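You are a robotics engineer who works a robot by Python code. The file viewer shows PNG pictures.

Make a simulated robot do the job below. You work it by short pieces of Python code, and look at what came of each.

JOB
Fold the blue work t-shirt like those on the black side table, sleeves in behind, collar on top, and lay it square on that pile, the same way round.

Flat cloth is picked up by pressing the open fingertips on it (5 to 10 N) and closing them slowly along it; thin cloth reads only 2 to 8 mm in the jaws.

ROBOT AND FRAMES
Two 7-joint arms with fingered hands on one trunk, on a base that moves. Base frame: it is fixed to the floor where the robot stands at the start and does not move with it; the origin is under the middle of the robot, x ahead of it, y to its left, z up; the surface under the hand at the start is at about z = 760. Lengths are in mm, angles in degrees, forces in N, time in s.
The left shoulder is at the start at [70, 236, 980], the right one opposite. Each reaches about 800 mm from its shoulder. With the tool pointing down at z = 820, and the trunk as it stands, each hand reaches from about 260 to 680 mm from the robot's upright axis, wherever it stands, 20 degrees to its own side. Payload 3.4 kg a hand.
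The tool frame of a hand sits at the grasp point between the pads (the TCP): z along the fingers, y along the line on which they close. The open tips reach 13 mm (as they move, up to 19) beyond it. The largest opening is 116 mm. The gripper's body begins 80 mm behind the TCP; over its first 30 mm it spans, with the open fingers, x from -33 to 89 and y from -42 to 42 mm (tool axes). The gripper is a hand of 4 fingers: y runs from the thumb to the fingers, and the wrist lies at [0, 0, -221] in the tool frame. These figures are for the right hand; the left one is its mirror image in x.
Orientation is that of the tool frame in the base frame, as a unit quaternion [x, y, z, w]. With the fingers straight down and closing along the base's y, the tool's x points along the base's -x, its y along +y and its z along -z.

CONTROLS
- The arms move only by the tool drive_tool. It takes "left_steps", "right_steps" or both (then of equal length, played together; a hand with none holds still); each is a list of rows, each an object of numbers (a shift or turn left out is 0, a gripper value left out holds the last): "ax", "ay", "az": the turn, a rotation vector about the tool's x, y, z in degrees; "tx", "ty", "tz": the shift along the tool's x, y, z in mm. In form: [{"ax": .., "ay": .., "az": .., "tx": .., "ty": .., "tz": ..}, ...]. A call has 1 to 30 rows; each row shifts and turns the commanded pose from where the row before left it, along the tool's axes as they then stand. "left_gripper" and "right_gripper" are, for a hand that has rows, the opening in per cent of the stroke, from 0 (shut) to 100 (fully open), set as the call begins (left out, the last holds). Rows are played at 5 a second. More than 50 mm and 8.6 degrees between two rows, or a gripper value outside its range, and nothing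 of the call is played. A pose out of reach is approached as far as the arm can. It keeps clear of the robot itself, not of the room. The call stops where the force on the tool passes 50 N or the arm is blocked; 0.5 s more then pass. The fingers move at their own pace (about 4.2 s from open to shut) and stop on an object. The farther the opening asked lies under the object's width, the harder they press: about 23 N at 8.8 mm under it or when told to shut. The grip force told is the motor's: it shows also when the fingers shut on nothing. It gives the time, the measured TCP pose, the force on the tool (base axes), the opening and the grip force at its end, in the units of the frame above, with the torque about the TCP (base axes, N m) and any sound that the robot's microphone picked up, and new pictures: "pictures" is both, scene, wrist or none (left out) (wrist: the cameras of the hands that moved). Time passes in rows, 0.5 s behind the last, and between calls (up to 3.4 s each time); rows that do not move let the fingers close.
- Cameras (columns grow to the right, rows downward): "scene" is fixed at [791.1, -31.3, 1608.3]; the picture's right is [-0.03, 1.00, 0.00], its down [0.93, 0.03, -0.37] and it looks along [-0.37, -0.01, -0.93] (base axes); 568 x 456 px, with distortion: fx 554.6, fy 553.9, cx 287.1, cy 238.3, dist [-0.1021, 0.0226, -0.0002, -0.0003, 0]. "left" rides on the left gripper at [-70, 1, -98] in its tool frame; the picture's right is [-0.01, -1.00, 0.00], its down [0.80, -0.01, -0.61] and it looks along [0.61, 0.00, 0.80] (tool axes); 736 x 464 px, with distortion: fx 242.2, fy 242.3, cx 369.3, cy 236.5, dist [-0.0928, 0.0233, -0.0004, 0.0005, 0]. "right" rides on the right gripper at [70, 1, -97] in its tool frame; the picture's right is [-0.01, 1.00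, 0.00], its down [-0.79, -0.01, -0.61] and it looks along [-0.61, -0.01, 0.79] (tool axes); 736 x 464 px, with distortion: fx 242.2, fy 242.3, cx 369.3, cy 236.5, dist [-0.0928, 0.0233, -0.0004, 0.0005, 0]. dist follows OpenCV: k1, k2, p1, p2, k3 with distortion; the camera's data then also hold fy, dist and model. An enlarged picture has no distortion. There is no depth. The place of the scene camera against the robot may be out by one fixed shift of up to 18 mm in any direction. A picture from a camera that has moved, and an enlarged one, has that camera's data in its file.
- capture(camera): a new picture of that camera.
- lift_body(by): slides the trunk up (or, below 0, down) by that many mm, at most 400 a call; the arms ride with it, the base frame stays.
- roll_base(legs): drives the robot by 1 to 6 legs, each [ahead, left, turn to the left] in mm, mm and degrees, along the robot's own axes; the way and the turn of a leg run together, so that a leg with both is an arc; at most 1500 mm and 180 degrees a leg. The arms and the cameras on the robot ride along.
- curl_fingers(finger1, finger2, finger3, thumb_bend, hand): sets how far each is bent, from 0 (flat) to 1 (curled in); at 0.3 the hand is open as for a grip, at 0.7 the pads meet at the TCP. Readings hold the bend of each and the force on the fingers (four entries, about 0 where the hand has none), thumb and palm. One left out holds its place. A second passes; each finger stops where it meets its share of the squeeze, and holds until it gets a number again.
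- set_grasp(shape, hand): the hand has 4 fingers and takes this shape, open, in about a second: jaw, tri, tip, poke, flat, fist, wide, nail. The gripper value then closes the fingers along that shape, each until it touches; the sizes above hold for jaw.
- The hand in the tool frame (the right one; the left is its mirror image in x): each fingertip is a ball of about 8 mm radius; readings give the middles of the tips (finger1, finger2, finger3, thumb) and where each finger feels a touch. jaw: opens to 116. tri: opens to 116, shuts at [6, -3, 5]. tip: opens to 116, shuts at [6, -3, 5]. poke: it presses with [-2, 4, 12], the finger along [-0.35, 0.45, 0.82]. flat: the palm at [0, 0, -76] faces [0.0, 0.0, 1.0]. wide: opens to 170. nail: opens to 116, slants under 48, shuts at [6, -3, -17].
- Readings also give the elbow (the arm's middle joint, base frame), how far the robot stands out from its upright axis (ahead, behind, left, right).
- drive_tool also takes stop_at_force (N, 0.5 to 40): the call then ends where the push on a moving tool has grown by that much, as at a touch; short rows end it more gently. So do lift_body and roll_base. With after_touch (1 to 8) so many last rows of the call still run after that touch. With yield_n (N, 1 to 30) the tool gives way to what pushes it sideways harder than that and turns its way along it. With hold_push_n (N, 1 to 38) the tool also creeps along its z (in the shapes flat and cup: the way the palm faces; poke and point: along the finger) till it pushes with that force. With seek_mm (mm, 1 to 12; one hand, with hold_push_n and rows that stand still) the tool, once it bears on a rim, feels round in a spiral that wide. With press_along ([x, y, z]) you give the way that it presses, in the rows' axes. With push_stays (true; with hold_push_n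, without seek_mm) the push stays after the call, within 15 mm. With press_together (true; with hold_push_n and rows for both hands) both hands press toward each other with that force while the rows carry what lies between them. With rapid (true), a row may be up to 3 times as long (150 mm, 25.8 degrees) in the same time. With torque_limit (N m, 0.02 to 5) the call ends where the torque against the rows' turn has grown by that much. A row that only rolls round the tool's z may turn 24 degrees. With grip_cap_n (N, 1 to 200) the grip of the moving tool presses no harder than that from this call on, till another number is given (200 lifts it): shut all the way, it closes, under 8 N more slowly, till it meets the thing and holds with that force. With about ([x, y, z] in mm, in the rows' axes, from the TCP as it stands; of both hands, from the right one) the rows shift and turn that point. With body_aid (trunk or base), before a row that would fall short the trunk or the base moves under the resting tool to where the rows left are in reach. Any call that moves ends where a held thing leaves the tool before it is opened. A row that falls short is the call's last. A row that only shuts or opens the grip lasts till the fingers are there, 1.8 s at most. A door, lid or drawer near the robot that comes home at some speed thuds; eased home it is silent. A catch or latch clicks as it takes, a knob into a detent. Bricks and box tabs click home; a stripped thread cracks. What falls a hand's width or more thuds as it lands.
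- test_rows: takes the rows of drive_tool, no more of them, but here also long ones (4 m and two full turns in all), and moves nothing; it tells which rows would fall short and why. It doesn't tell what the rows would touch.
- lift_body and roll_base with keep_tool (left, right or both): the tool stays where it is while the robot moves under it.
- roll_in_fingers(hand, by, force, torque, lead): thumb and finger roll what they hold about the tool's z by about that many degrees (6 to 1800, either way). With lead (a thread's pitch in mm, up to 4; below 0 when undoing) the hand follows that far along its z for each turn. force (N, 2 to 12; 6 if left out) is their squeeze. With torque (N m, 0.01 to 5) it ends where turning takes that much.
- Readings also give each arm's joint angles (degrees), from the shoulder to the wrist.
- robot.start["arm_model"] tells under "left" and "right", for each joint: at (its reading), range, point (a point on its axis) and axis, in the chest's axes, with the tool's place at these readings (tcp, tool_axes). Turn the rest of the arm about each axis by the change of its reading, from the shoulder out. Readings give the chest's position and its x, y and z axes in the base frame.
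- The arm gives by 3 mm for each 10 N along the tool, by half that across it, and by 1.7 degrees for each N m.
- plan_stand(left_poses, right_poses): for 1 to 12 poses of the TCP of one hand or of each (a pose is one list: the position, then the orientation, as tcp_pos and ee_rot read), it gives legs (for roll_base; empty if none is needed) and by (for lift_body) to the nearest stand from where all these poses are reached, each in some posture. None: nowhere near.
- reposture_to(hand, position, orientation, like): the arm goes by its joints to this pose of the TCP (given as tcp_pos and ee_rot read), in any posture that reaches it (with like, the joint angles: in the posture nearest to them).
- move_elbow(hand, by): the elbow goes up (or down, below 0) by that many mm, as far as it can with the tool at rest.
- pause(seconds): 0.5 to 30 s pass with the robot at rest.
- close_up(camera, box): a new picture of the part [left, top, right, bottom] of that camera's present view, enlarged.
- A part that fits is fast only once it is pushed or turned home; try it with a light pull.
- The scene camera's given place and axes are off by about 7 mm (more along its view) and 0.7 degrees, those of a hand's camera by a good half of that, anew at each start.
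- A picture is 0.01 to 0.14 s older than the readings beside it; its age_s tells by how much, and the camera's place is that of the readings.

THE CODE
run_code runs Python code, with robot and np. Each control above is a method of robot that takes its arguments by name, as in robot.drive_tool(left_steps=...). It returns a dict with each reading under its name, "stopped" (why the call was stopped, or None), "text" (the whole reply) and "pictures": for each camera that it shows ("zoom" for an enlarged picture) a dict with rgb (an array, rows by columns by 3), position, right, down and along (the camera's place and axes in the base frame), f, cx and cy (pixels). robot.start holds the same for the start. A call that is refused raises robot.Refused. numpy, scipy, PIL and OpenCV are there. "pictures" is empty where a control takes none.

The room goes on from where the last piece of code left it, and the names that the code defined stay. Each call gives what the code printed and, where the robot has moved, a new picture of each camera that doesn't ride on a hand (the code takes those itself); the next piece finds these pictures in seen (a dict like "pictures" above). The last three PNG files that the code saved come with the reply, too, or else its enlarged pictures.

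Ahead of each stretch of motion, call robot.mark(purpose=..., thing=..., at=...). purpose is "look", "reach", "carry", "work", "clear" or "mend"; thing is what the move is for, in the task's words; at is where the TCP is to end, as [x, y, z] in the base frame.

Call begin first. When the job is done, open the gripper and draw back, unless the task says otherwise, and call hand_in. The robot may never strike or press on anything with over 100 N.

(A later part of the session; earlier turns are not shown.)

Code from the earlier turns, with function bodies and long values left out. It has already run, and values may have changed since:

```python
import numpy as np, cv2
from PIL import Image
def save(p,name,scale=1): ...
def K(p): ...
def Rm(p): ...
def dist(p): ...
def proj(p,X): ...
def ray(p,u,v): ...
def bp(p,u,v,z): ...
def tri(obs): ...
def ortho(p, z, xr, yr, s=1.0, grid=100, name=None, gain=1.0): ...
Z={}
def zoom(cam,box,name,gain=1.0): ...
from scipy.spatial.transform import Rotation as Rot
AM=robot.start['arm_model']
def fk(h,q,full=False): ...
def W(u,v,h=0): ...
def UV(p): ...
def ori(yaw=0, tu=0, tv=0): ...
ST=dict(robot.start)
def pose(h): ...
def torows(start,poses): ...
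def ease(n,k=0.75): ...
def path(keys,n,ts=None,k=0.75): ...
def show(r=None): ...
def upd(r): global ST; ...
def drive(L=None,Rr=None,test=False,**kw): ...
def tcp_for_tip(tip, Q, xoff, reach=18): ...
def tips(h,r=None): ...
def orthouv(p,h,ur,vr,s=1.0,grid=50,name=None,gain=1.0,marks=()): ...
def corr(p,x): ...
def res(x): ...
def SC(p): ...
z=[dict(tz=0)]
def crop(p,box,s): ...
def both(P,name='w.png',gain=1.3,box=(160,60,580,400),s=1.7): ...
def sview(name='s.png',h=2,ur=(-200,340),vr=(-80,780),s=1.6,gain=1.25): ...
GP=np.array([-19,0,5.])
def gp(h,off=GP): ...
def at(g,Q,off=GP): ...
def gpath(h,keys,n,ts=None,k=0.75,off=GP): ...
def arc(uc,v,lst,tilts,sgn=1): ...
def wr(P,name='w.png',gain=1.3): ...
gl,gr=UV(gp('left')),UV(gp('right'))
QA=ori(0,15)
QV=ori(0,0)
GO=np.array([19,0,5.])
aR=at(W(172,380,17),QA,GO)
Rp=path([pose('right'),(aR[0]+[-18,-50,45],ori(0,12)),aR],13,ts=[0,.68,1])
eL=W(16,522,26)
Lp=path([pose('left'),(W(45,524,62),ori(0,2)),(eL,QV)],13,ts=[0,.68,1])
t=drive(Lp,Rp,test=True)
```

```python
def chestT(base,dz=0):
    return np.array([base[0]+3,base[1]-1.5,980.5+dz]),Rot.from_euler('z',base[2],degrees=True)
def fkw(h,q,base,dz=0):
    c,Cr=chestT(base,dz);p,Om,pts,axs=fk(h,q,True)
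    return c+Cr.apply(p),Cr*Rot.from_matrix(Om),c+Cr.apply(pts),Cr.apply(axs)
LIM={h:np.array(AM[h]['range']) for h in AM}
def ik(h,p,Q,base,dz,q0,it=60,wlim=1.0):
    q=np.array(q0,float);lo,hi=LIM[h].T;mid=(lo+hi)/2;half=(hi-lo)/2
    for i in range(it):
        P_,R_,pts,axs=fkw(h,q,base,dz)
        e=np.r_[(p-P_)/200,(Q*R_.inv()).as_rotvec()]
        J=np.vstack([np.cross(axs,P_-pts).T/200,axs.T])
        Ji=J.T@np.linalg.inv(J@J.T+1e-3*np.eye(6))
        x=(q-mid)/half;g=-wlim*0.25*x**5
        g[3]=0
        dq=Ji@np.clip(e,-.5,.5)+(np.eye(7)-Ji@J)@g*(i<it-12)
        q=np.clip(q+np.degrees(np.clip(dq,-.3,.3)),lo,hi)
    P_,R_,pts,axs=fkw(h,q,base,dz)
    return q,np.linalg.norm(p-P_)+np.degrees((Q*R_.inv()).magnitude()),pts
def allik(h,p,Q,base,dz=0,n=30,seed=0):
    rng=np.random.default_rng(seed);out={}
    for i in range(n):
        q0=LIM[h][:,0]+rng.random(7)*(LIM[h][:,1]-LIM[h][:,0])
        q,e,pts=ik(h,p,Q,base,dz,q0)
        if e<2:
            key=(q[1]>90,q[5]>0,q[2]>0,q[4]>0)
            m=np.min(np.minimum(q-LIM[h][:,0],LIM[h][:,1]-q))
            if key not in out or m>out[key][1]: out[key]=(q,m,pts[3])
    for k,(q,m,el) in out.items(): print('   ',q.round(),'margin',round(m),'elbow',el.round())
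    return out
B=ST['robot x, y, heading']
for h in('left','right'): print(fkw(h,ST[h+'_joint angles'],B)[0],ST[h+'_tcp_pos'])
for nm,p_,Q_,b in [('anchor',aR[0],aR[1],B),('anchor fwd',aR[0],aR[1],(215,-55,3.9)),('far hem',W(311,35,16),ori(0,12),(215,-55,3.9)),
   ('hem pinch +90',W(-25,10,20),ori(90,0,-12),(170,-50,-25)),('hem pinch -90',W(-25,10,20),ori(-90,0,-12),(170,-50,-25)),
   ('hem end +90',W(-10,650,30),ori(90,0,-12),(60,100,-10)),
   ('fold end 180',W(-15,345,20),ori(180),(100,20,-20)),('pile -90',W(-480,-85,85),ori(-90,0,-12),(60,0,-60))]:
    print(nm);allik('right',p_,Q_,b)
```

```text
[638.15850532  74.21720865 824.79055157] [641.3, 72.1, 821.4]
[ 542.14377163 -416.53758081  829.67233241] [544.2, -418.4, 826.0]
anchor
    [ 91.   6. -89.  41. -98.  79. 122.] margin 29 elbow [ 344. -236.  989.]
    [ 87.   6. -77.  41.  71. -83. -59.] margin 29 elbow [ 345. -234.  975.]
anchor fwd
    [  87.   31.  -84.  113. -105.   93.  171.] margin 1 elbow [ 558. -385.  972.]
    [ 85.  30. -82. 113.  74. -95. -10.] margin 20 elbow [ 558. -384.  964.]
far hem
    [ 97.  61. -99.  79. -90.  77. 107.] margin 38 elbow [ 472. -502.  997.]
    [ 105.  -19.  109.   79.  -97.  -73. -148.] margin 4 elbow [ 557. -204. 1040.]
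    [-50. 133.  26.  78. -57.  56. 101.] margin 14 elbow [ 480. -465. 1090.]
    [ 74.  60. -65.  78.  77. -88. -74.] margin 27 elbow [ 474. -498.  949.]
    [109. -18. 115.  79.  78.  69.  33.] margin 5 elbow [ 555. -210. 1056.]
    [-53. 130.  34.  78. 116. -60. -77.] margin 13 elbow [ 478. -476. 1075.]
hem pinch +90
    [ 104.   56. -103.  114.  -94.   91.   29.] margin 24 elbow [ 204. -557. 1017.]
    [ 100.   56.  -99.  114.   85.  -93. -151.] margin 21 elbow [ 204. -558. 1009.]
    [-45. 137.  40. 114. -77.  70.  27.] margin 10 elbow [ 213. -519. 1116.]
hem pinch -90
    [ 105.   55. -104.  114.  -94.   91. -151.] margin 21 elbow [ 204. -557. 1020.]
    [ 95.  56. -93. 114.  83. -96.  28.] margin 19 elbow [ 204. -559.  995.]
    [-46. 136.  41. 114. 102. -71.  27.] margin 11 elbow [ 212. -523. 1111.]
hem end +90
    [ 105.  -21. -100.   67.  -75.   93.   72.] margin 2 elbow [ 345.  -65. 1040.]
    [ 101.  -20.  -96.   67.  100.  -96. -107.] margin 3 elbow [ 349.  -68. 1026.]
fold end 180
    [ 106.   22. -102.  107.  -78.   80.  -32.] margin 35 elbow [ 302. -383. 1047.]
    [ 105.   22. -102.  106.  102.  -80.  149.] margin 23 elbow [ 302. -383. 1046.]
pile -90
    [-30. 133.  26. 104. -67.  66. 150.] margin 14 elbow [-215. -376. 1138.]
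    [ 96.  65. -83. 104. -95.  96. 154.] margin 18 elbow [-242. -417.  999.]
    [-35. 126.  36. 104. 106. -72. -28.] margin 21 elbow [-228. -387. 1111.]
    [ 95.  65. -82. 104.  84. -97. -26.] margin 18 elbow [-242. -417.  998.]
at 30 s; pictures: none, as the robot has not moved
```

```python
eL=W(16,522,27);eR=W(-10,125,27)
Lp=path([pose('left'),(W(42,524,55),ori(0,2)),(eL,QV)],9,ts=[0,.68,1])
Rp=path([pose('right'),(W(0,112,55),ori(0,0)),(eR,QV)],9,ts=[0,.68,1])
t=drive(Lp,Rp,test=True)
if t['text'].startswith('every'):
    robot.mark(purpose='mend',thing='blue work t-shirt: widen the near fold',at=[float(x) for x in eL.round()])
    r=drive(Lp+[Lp[-1]]*2,Rp+[Rp[-1]]*2,pictures='wrist')
    print(r.get('left_mean force'),r.get('right_mean force'))
    for h in('left','right'): print(h,[UV(t).tolist() for t in tips(h)])
    wr(r['pictures']);p=sview(ur=(-200,340))
```

```text
every row is in reach
left fingertips at the last pose, as now bent (base frame): [[502.0, 78.0, 782.0], [464.0, 75.0, 782.0], [468.0, 18.0, 782.0], [506.0, 20.0, 782.0]]
right fingertips at the last pose, as now bent (base frame): [[465.0, -322.0, 782.0], [503.0, -319.0, 782.0], [507.0, -377.0, 782.0], [469.0, -380.0, 782.0]]
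t 32.9 stopped None base [-1.5, 1.2, 0.1] chest z 980.5
  left [484.9, 47.8, 786.8] uv [ 16.4 521.4  26.8] F [0.1, 0.2, -0.1] gap 40.8 grip 0.0 ff [0.0, 0.0, 0.0, 0.0, 0.1, 0.0] 
     q [122.1, 14.0, -125.8, 88.8, -55.6, 67.2, -28.3] elbow [309.0, 280.0, 1110.0]
  right [485.4, -349.3, 786.9] uv [-10.1 125.2  26.9] F [0.4, -0.4, 0.2] gap 41.3 grip 0.1 ff [0.0, 0.0, 0.0, 0.1, 0.0, 0.0] 
     q [-39.2, 130.5, 25.4, 96.0, 120.2, -68.3, -71.5] elbow [208.0, -436.0, 1109.0]
[0.07, -0.21, 0.01] [0.17, -0.21, 0.23]
left [[35.2, 551.1, 21.9], [-2.7, 550.6, 21.6], [-3.0, 491.9, 21.7], [35.4, 492.5, 22.0]]
right [[-29.4, 154.8, 22.1], [9.1, 154.2, 21.4], [8.4, 96.5, 21.7], [-29.4, 96.8, 22.0]]
at 33 s; pictures: scene, w.png, s.png
```

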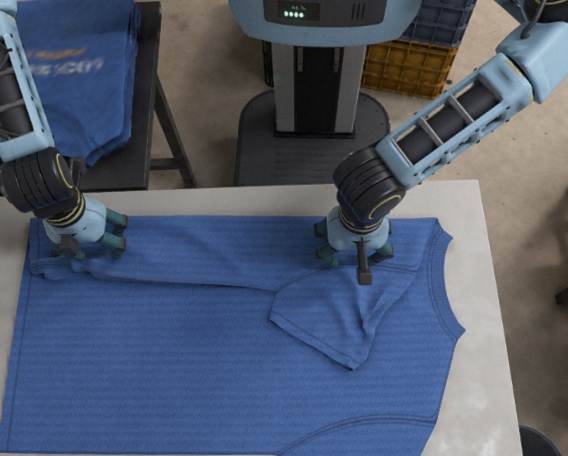

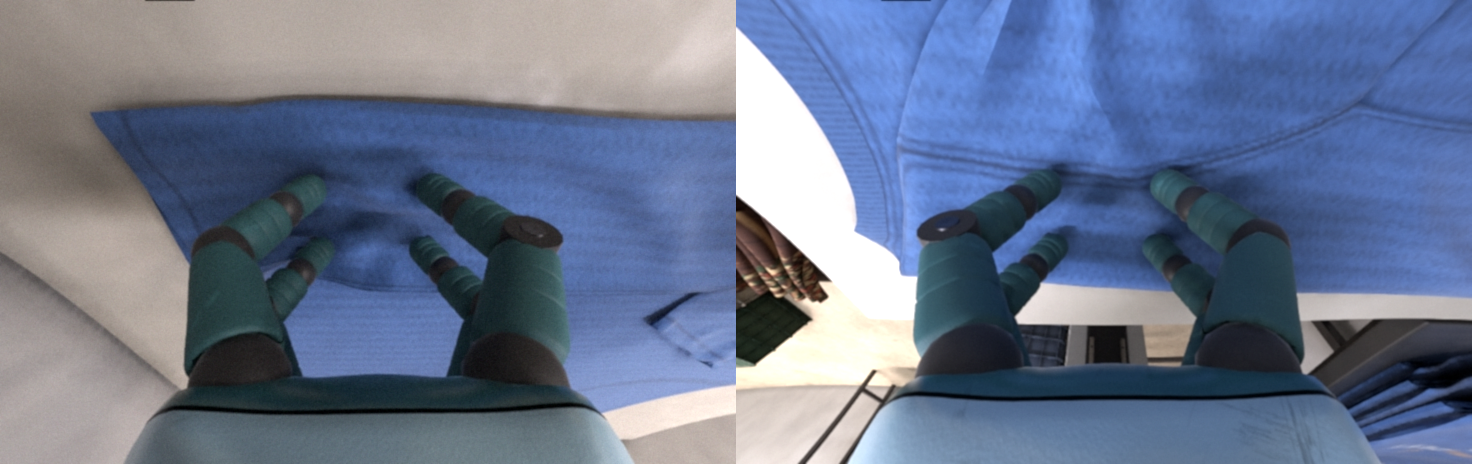

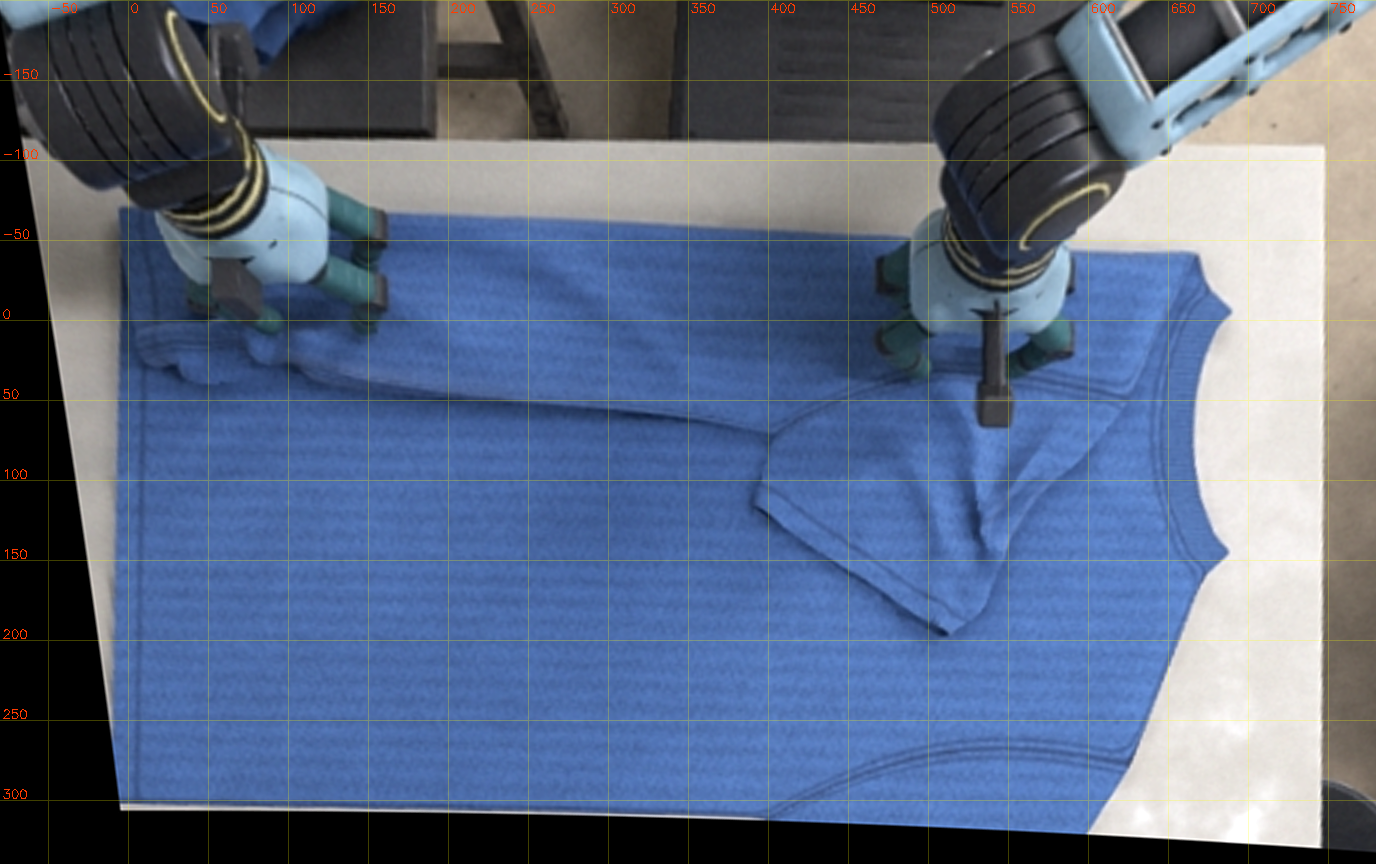

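```python
r=upd(robot.drive_tool(left_steps=z*8,right_steps=z*8,hold_push_n=1.2))
print(r.get('left_mean force'),r.get('right_mean force'))
for h in('left','right'): print(h,[UV(t).tolist() for t in tips(h)])
# tool x points toward -u: slide outward
r=upd(robot.drive_tool(left_steps=[dict(tx=4.5)]*4,right_steps=[dict(tx=3.0)]*4,pictures='wrist'))
wr(r['pictures']);p=sview(ur=(-200,340))
```

```text
t 34.9 stopped None base [-1.5, 1.2, 0.1] chest z 980.5
  left [484.5, 47.1, 783.9] uv [ 16.  520.7  23.9] F [0.2, 0.3, 0.1] gap 40.8 grip 0.0 ff [0.1, 0.0, 0.0, 0.0, 0.0, 0.0] 
     q [121.8, 13.8, -125.9, 88.9, -55.8, 66.9, -28.1] elbow [309.0, 279.0, 1109.0]
  right [485.5, -349.5, 784.0] uv [-10. 125.  24.] F [0.2, -0.3, 0.1] gap 41.3 grip 0.0 ff [0.1, 0.0, 0.0, 0.1, 0.0, 0.0] 
     q [-39.6, 130.5, 25.3, 96.0, 120.1, -67.9, -71.5] elbow [209.0, -436.0, 1108.0]
[0.02, 0.14, -0.02] [0.11, -0.31, -0.09]
left [[34.8, 550.4, 19.0], [-3.1, 549.9, 18.7], [-3.4, 491.2, 18.8], [35.0, 491.8, 19.1]]
right [[-29.4, 154.6, 19.2], [9.1, 154.0, 18.5], [8.5, 96.3, 18.8], [-29.3, 96.6, 19.1]]
t 36.1 stopped None base [-1.5, 1.2, 0.1] chest z 980.5
  left [467.1, 46.9, 783.5] uv [ -1.4 521.7  23.5] F [0.3, 0.5, 0.0] gap 40.8 grip 0.1 ff [0.1, 0.0, 0.1, 0.0, 0.1, 0.1] 
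     q [123.4, 15.1, -125.9, 93.8, -56.5, 65.5, -25.2] elbow [305.0, 285.0, 1115.0]
  right [474.0, -350.2, 783.4] uv [-21.5 125.1  23.4] F [0.6, 0.5, 0.2] gap 41.3 grip 0.1 ff [0.1, 0.0, 0.1, 0.0, 0.0, 0.0] 
     q [-37.2, 128.7, 23.9, 99.2, 118.6, -67.8, -70.2] elbow [200.0, -442.0, 1108.0]
at 36 s; pictures: scene, w.png, s.png
```

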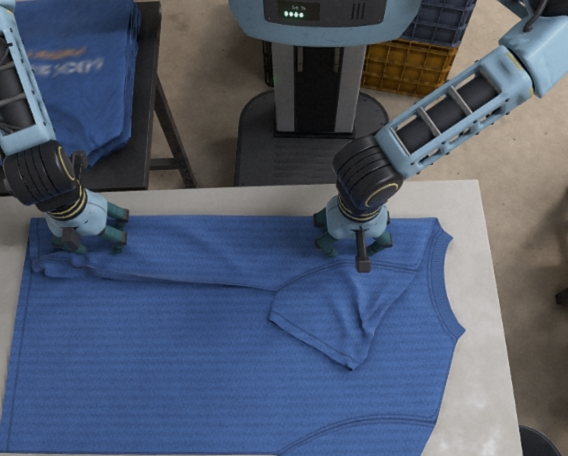

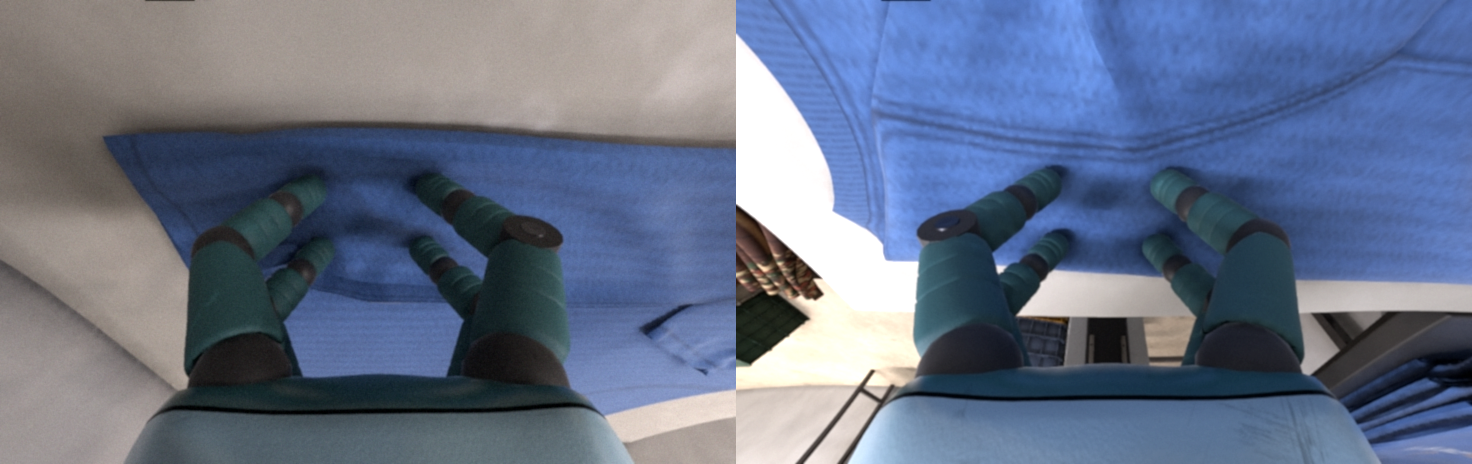

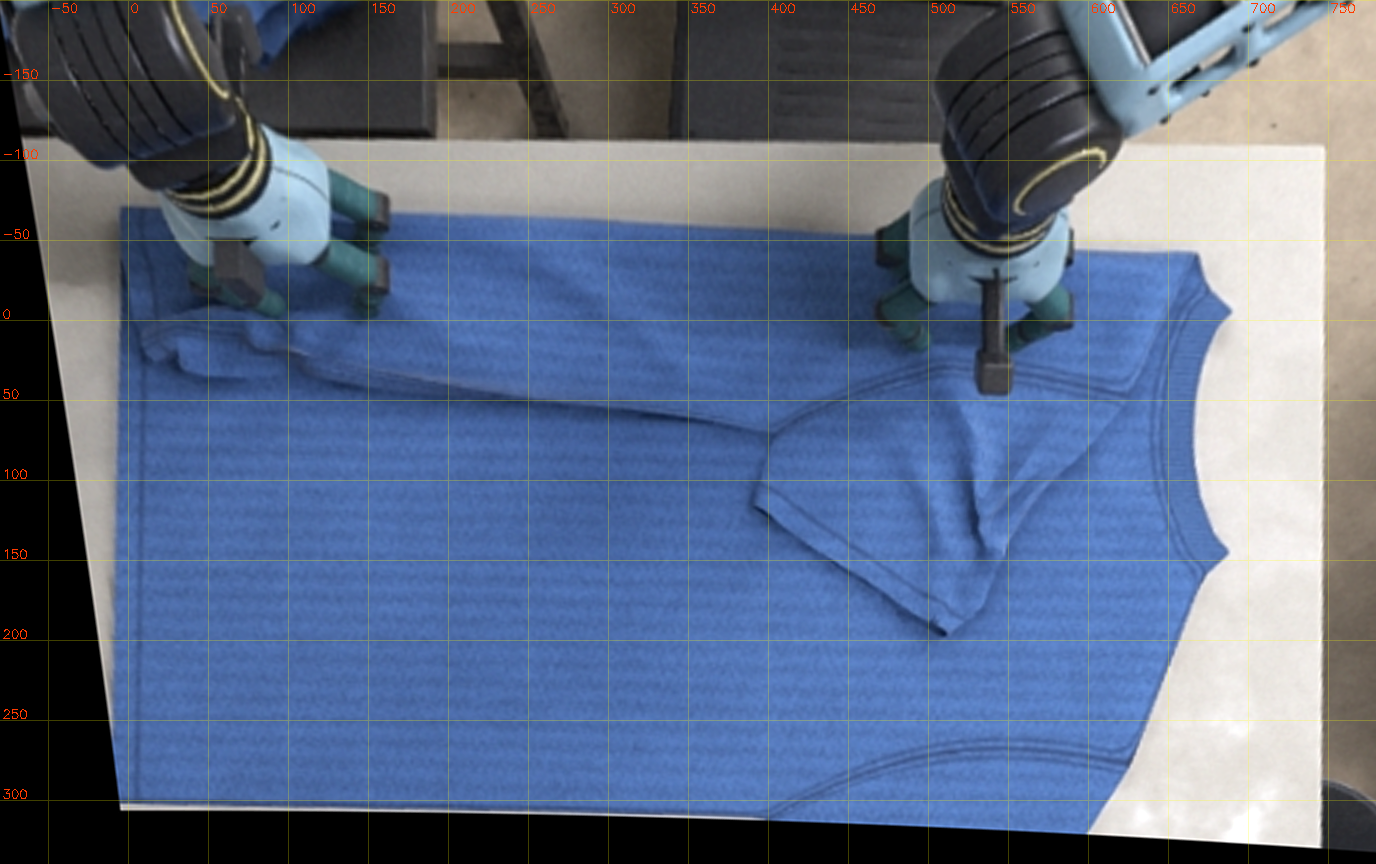

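```python
r=upd(robot.drive_tool(left_steps=[dict(tz=1.0)]*2+z*6,right_steps=[dict(tz=1.0)]*2+z*6,hold_push_n=1.6))
print(r.get('left_mean force'),r.get('right_mean force'))
for h in('left','right'): print(h,[UV(t).tolist() for t in tips(h)])
```

```text
t 38.1 stopped None base [-1.5, 1.2, 0.1] chest z 980.5
  left [466.8, 46.5, 778.9] uv [ -1.7 521.3  18.9] F [0.2, -0.3, 1.0] gap 41.0 grip 0.0 ff [0.0, 0.0, 0.0, 0.0, 0.0, 0.0] 
     q [123.0, 14.9, -126.1, 93.8, -56.8, 65.0, -25.0] elbow [306.0, 284.0, 1114.0]
  right [473.9, -350.1, 780.0] uv [-21.6 125.2  20. ] F [0.3, 0.0, 1.8] gap 41.3 grip 0.2 ff [0.0, 0.0, 0.0, 0.1, 0.0, 0.0] 
     q [-37.7, 128.8, 23.9, 99.2, 118.4, -67.4, -70.1] elbow [201.0, -442.0, 1107.0]
[0.12, -0.21, 0.5] [0.48, 0.33, 1.38]
left [[17.1, 551.0, 14.0], [-20.8, 550.5, 13.7], [-21.2, 491.8, 13.8], [17.2, 492.4, 14.1]]
right [[-41.0, 154.8, 15.2], [-2.5, 154.1, 14.5], [-3.1, 96.4, 14.8], [-40.9, 96.8, 15.1]]
at 38 s; pictures: scene
```

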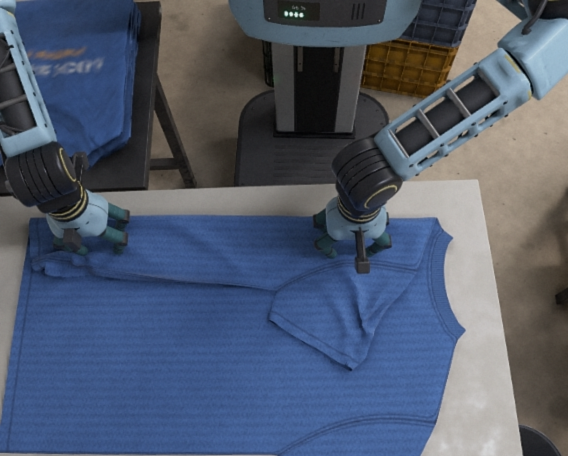

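```python
r=upd(robot.drive_tool(left_steps=[dict(tx=4.5)]*4,right_steps=[dict(tx=3.0,tz=-0.2)]+[dict(tx=3.0)]*3,pictures='wrist'))
wr(r['pictures']);p=sview(ur=(-200,340))
```

```text
t 39.6 stopped None base [-1.5, 1.2, 0.1] chest z 980.5
  left [449.2, 45.5, 778.5] uv [-19.4 521.5  18.5] F [1.3, 0.0, 1.3] gap 41.0 grip 0.1 ff [0.0, 0.0, 0.0, 0.0, 0.0, 0.0] 
     q [124.5, 15.8, -126.1, 98.4, -57.5, 63.8, -22.0] elbow [302.0, 288.0, 1119.0]
  right [462.0, -350.6, 779.7] uv [-33.5 125.5  19.7] F [1.1, -0.1, 0.8] gap 41.3 grip 0.1 ff [0.0, 0.0, 0.1, 0.0, 0.1, 0.1] 
     q [-35.0, 126.8, 22.3, 102.4, 116.9, -67.5, -68.8] elbow [191.0, -449.0, 1107.0]
at 40 s; pictures: scene, w.png, s.png
```

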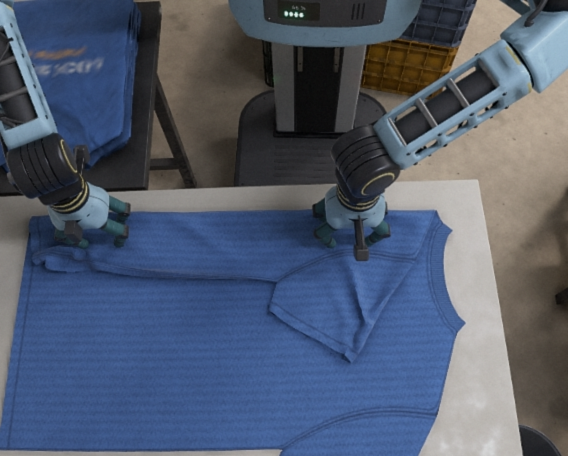

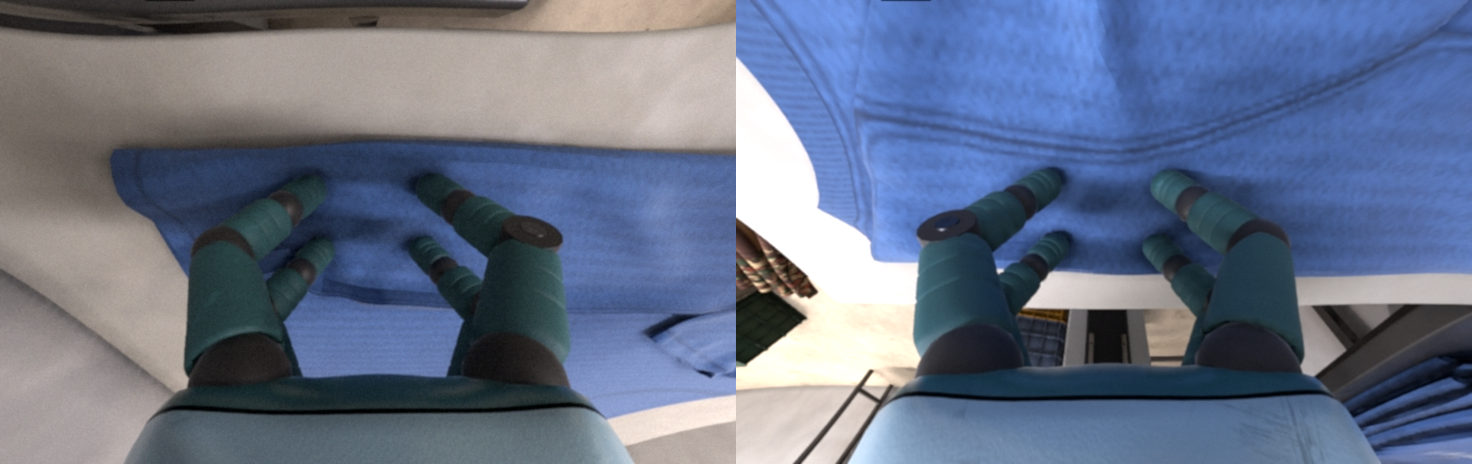

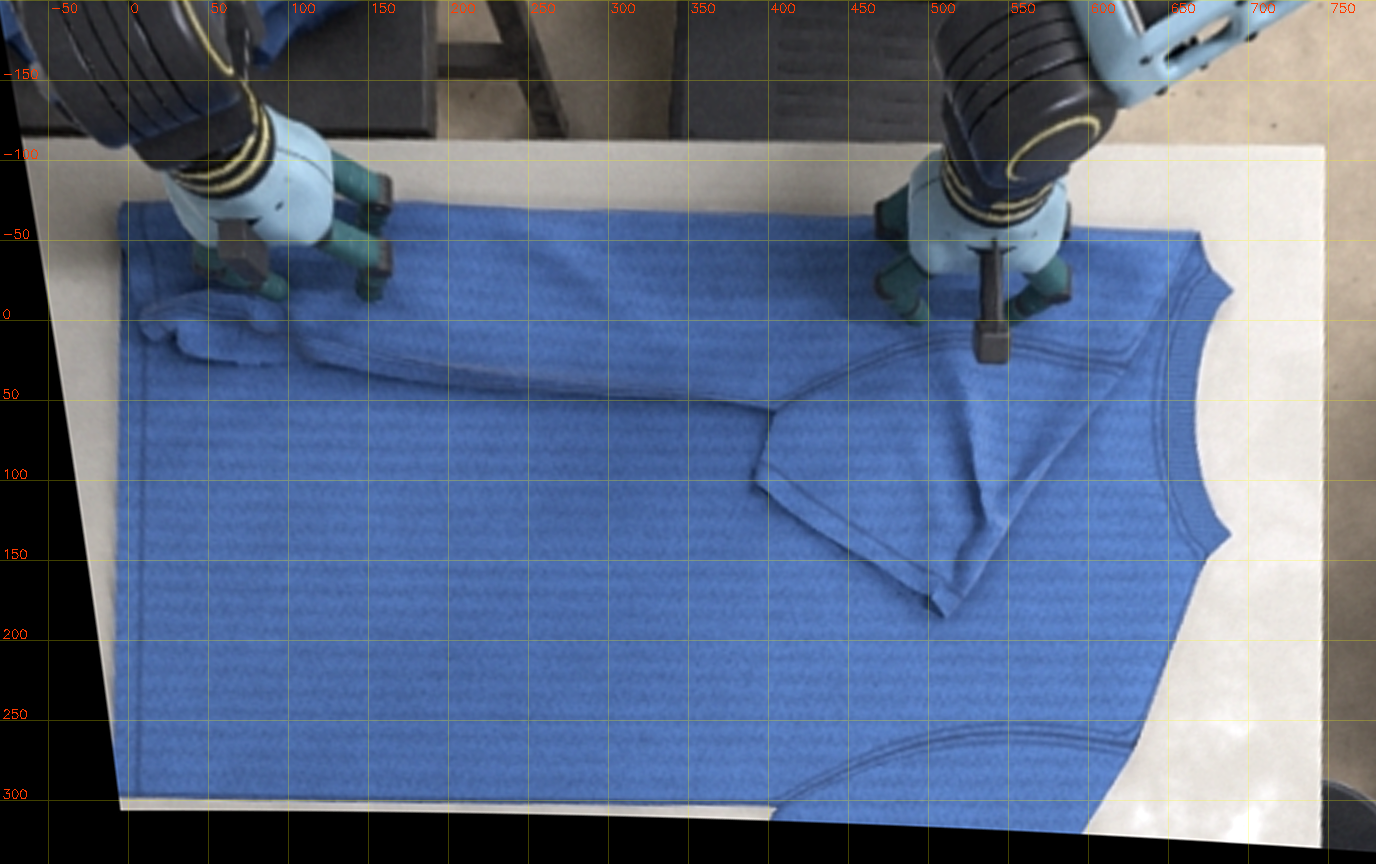

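```python
def relpose(pq,bnew,bcur):
    # pose that, riding with the base from bcur to bnew, ends at pq
    Rn=Rot.from_euler('z',bnew[2],degrees=True);Rc=Rot.from_euler('z',bcur[2],degrees=True)
    l_=Rn.inv().apply(pq[0]-[bnew[0],bnew[1],0])
    return Rc.apply(l_)+[bcur[0],bcur[1],0],Rc*Rn.inv()*pq[1]
def leg(bnew):
    b=ST['robot x, y, heading'];d=Rot.from_euler('z',-b[2],degrees=True).apply([bnew[0]-b[0],bnew[1]-b[1],0])
    return [float(round(d[0],1)),float(round(d[1],1)),float(round(bnew[2]-b[2],2))]
B1=(230,-62,3.9);B=ST['robot x, y, heading']
QfL=ori(0,14);QfR=ori(0,10)
hL=at(W(392,502,70),QfL,GO);hR=at(W(280,35,70),QfR,GO)
rl,rr=relpose(hL,B1,B),relpose(hR,B1,B);print(rl[0],rr[0])
pl,pr=pose('left')[0],pose('right')[0]
Lp=path([pose('left'),(pl+[8,0,28],ori(0,1)),rl],12,ts=[0,.2,1])
Rp=path([pose('right'),(pr+[6,0,28],ori(0,1)),rr],12,ts=[0,.2,1])
print([round(a[0][2]) for a in Lp])
t=drive(Lp,Rp,test=True)
print(leg(B1))
```

```text
[652.97512349  75.15911626 839.44799465] [ 542.40745858 -392.0345722   838.22335414]
[784, 792, 803, 814, 824, 831, 835, 838, 839, 839, 839, 839]
every row is in reach
left fingertips at the last pose, as now bent (base frame): [[672.0, 104.0, 838.0], [635.0, 104.0, 829.0], [636.0, 46.0, 829.0], [672.0, 46.0, 838.0]]
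right fingertips at the last pose, as now bent (base frame): [[524.0, -364.0, 830.0], [561.0, -364.0, 837.0], [561.0, -422.0, 837.0], [524.0, -422.0, 830.0]]
[231.4, -63.6, 3.8]
at 40 s; pictures: scene
```

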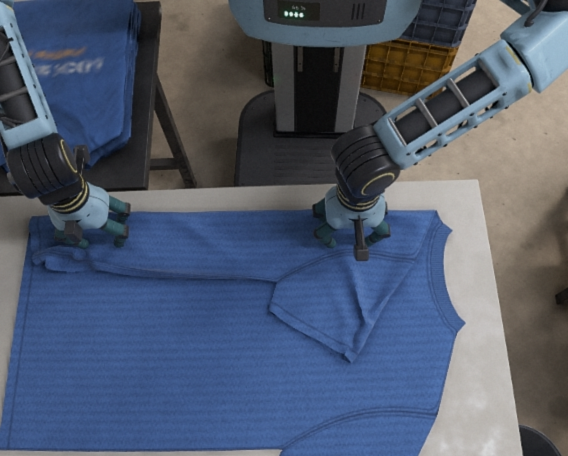

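```python
def leg(bnew,b=None):
    b=b or ST['robot x, y, heading'];d=Rot.from_euler('z',-b[2],degrees=True).apply([bnew[0]-b[0],bnew[1]-b[1],0])[:2]
    th=np.radians(bnew[2]-b[2])
    if abs(th)>1e-4:
        V=np.array([[np.sin(th),-(1-np.cos(th))],[1-np.cos(th),np.sin(th)]])/th;d=np.linalg.solve(V,d)
    return [float(round(d[0],1)),float(round(d[1],1)),float(round(bnew[2]-b[2],2))]
robot.mark(purpose='reach',thing='blue work t-shirt: far sleeve and far hem corner',at=[float(x) for x in hL[0].round()])
r=drive(Lp,Rp)
lg=leg(B1);print(lg)
r=upd(robot.roll_base(legs=[lg]))
P={c:robot.capture(camera=c)['pictures'][c] for c in('left','right')};wr(P)
a=orthouv(P['left'],2,(230,470),(380,680),2.4,marks=[UV(t) for t in tips('left')],gain=1.2)
b=orthouv(P['right'],2,(150,390),(-60,240),2.4,marks=[UV(t) for t in tips('right')],gain=1.4)
Image.fromarray(np.hstack([b,a])).save('a.png')
p=sview(ur=(-200,340))
```

```text
t 43.0 stopped None base [-1.5, 1.2, 0.1] chest z 980.7
  left [653.8, 75.0, 838.0] uv [186.8 537.   78. ] F [0.1, -0.8, 0.2] gap 41.0 grip 0.1 ff [0.0, 0.1, 0.0, 0.0, 0.0, 0.0] 
     q [110.9, 2.5, -122.9, 44.0, -60.9, 73.6, -54.6] elbow [332.0, 224.0, 1064.0]
  right [542.1, -392.3, 838.5] uv [43.5 78.4 78.5] F [-0.7, 0.4, 0.5] gap 41.3 grip 0.0 ff [0.0, 0.0, 0.0, 0.0, 0.0, 0.1] 
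     q [-38.1, 129.5, 28.0, 85.3, 119.2, -67.6, -74.9] elbow [204.0, -439.0, 1110.0]
[229.2, -71.3, 3.8]
t 45.6 stopped None base [232.0, -62.4, 3.7] chest z 980.7
  left [876.6, 52.9, 838.4] uv [407.5 499.8  78.4] F [0.8, -0.2, 0.5] gap 41.0 grip 0.1 ff [0.0, 0.0, 0.1, 0.0, 0.1, 0.1] 
     q [111.1, 2.6, -123.0, 44.4, -61.0, 73.4, -54.4] elbow [546.0, 182.0, 1065.0]
  right [795.7, -420.9, 838.8] uv [294.6  32.6  78.8] F [-0.4, -0.3, -0.3] gap 41.3 grip 0.0 ff [0.0, 0.0, 0.0, 0.1, 0.0, 0.0] 
     q [-37.9, 129.2, 27.9, 85.6, 119.1, -67.4, -74.9] elbow [460.0, -490.0, 1110.0]
at 46 s; pictures: scene, w.png, a.png, s.png
```

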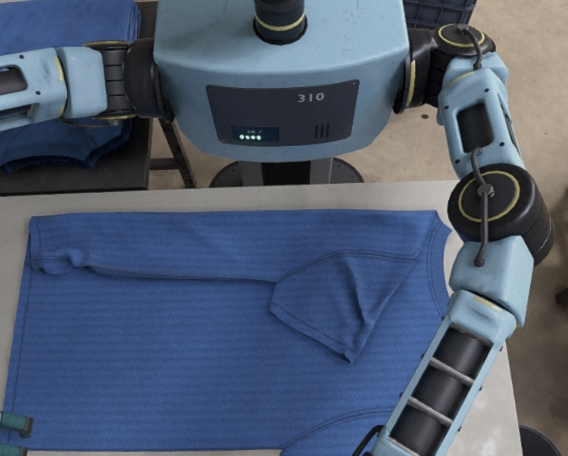

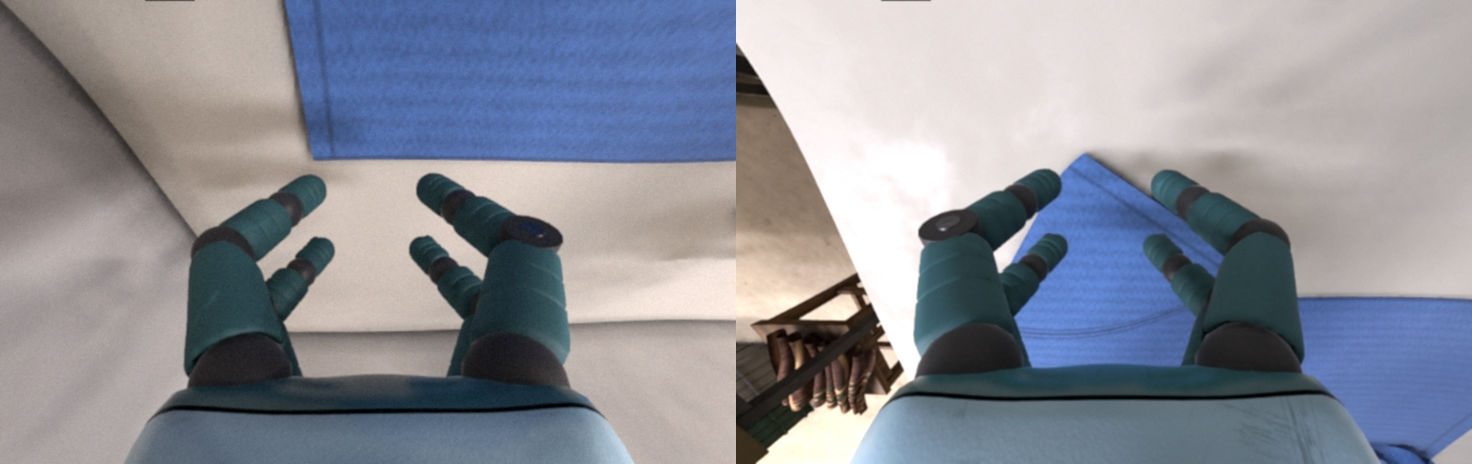

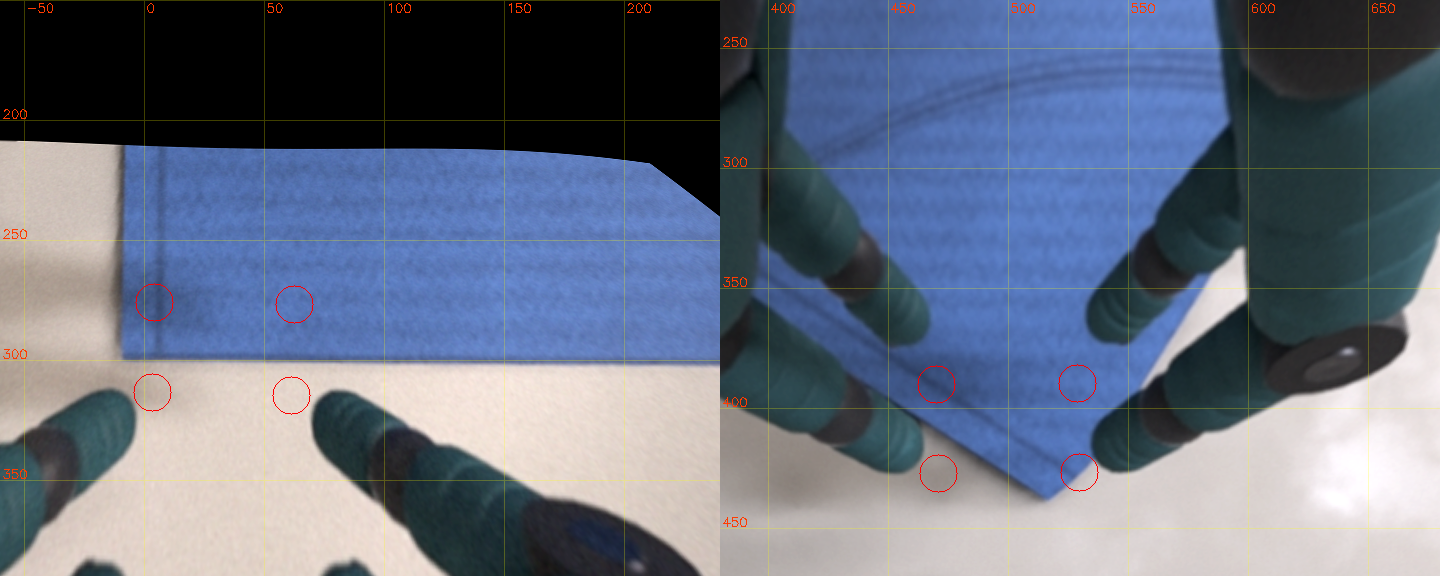

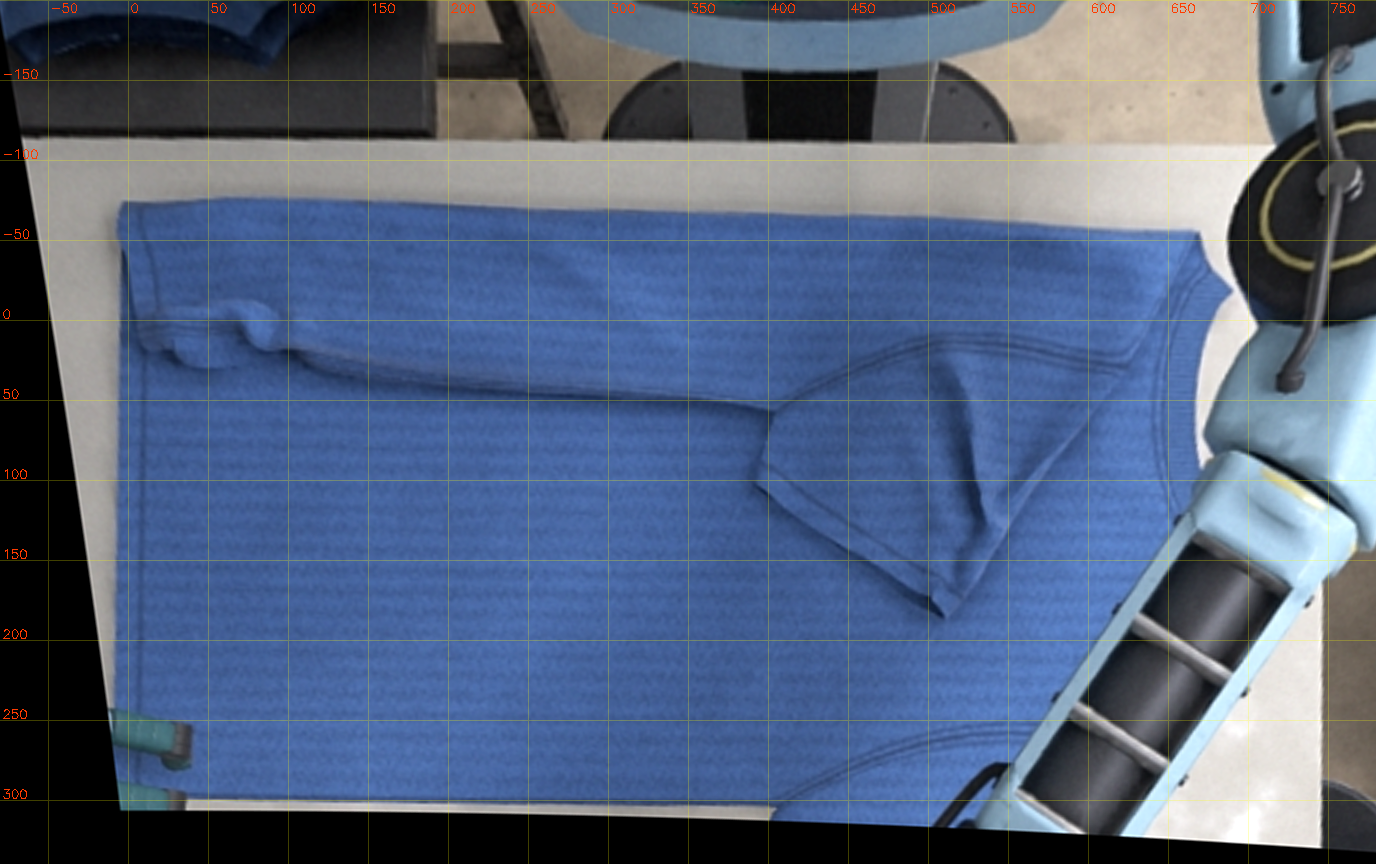

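```python
Lp=gpath('left',[(W(401,506,15.5),QfL)],6,off=GO)
Rp=gpath('right',[(W(286.5,32,16),QfR)],6,off=GO)
t=drive(Lp,Rp,test=True)
if t['text'].startswith('every'):
    r=drive(Lp,Rp)
    r=upd(robot.drive_tool(left_steps=z*5,right_steps=z*5,hold_push_n=7))
    for h in('left','right'): print(h,[UV(t).tolist() for t in tips(h)])
    if min(r['left_force'][2],r['right_force'][2])>4.5:
        r=upd(robot.drive_tool(left_steps=z*11,right_steps=[dict(ty=1.8)]*8+z*3,left_gripper=0,right_gripper=0,hold_push_n=7,pictures='wrist'))
        for h in('left','right'): print(h,[UV(t).tolist() for t in tips(h)])
        P=r['pictures'];both(P);p=sview(ur=(-200,340))
```

```text
every row is in reach
left fingertips at the last pose, as now bent (base frame): [[904.0, 90.0, 784.0], [867.0, 88.0, 776.0], [871.0, 30.0, 775.0], [908.0, 32.0, 785.0]]
right fingertips at the last pose, as now bent (base frame): [[786.0, -393.0, 776.0], [823.0, -391.0, 782.0], [827.0, -448.0, 782.0], [790.0, -451.0, 776.0]]
t 47.5 stopped None base [232.1, -62.4, 3.7] chest z 980.7
  left [887.3, 59.7, 784.6] uv [418.7 505.9  24.6] F [0.8, -0.6, 0.4] gap 41.0 grip 0.0 ff [0.0, 0.1, 0.0, 0.0, 0.0, 0.0] 
     q [104.7, 1.9, -124.1, 41.5, -62.9, 68.9, -55.5] elbow [554.0, 179.0, 1035.0]
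  right [805.6, -421.0, 783.8] uv [304.5  31.9  23.8] F [-0.9, -0.1, 0.4] gap 41.3 grip 0.1 ff [0.0, 0.1, 0.0, 0.0, 0.0, 0.0] 
     q [-45.9, 129.8, 28.2, 84.3, 117.9, -60.5, -75.3] elbow [478.0, -486.0, 1092.0]
t 49.1 stopped None base [232.1, -62.4, 3.7] chest z 980.8
  left [888.2, 60.2, 779.0] uv [419.6 506.3  19. ] F [0.3, -0.5, 5.6] gap 41.3 grip 0.1 ff [0.0, 0.0, 0.0, 0.0, 0.0, 0.0] 
     q [103.5, 1.5, -123.9, 39.9, -62.9, 68.6, -56.4] elbow [555.0, 177.0, 1029.0]
  right [806.6, -420.5, 778.6] uv [305.5  32.3  18.6] F [0.6, -0.4, 7.3] gap 41.8 grip 0.0 ff [0.0, 0.0, 0.1, 0.0, 0.1, 0.1] 
     q [-47.3, 130.3, 28.5, 83.5, 117.9, -59.9, -75.3] elbow [482.0, -485.0, 1089.0]
left [[438.9, 536.1, 18.7], [401.7, 535.3, 10.4], [401.9, 477.8, 10.6], [439.3, 477.5, 18.7]]
right [[287.4, 62.0, 10.3], [325.5, 61.2, 16.4], [324.5, 3.5, 16.9], [288.5, 3.3, 10.5]]
t 51.8 stopped None base [232.1, -62.4, 3.7] chest z 980.7
  left [888.2, 59.8, 779.2] uv [419.6 505.9  19.2] F [-1.0, -1.0, 6.3] gap 0.0 grip 23.1 ff [0.0, 0.0, 0.0, 0.0, 0.1, 0.1] 
     q [103.3, 1.1, -123.8, 39.3, -62.8, 68.9, -56.6] elbow [555.0, 175.0, 1028.0]
  right [806.0, -406.1, 778.9] uv [305.9  46.7  18.9] F [-0.8, -0.1, 6.7] gap 0.0 grip 23.2 ff [0.8, 0.0, 0.0, 0.0, 0.1, 0.1] 
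     q [-47.4, 131.5, 29.0, 84.7, 118.0, -59.5, -73.3] elbow [485.0, -480.0, 1092.0]
left [[439.3, 511.1, 18.5], [401.9, 509.0, 11.1], [402.1, 491.6, 11.5], [439.2, 502.7, 18.7]]
right [[288.5, 55.0, 10.8], [325.7, 51.5, 16.6], [325.5, 40.8, 16.4], [289.5, 37.8, 10.4]]
at 53 s; pictures: scene, w.png, s.png
```

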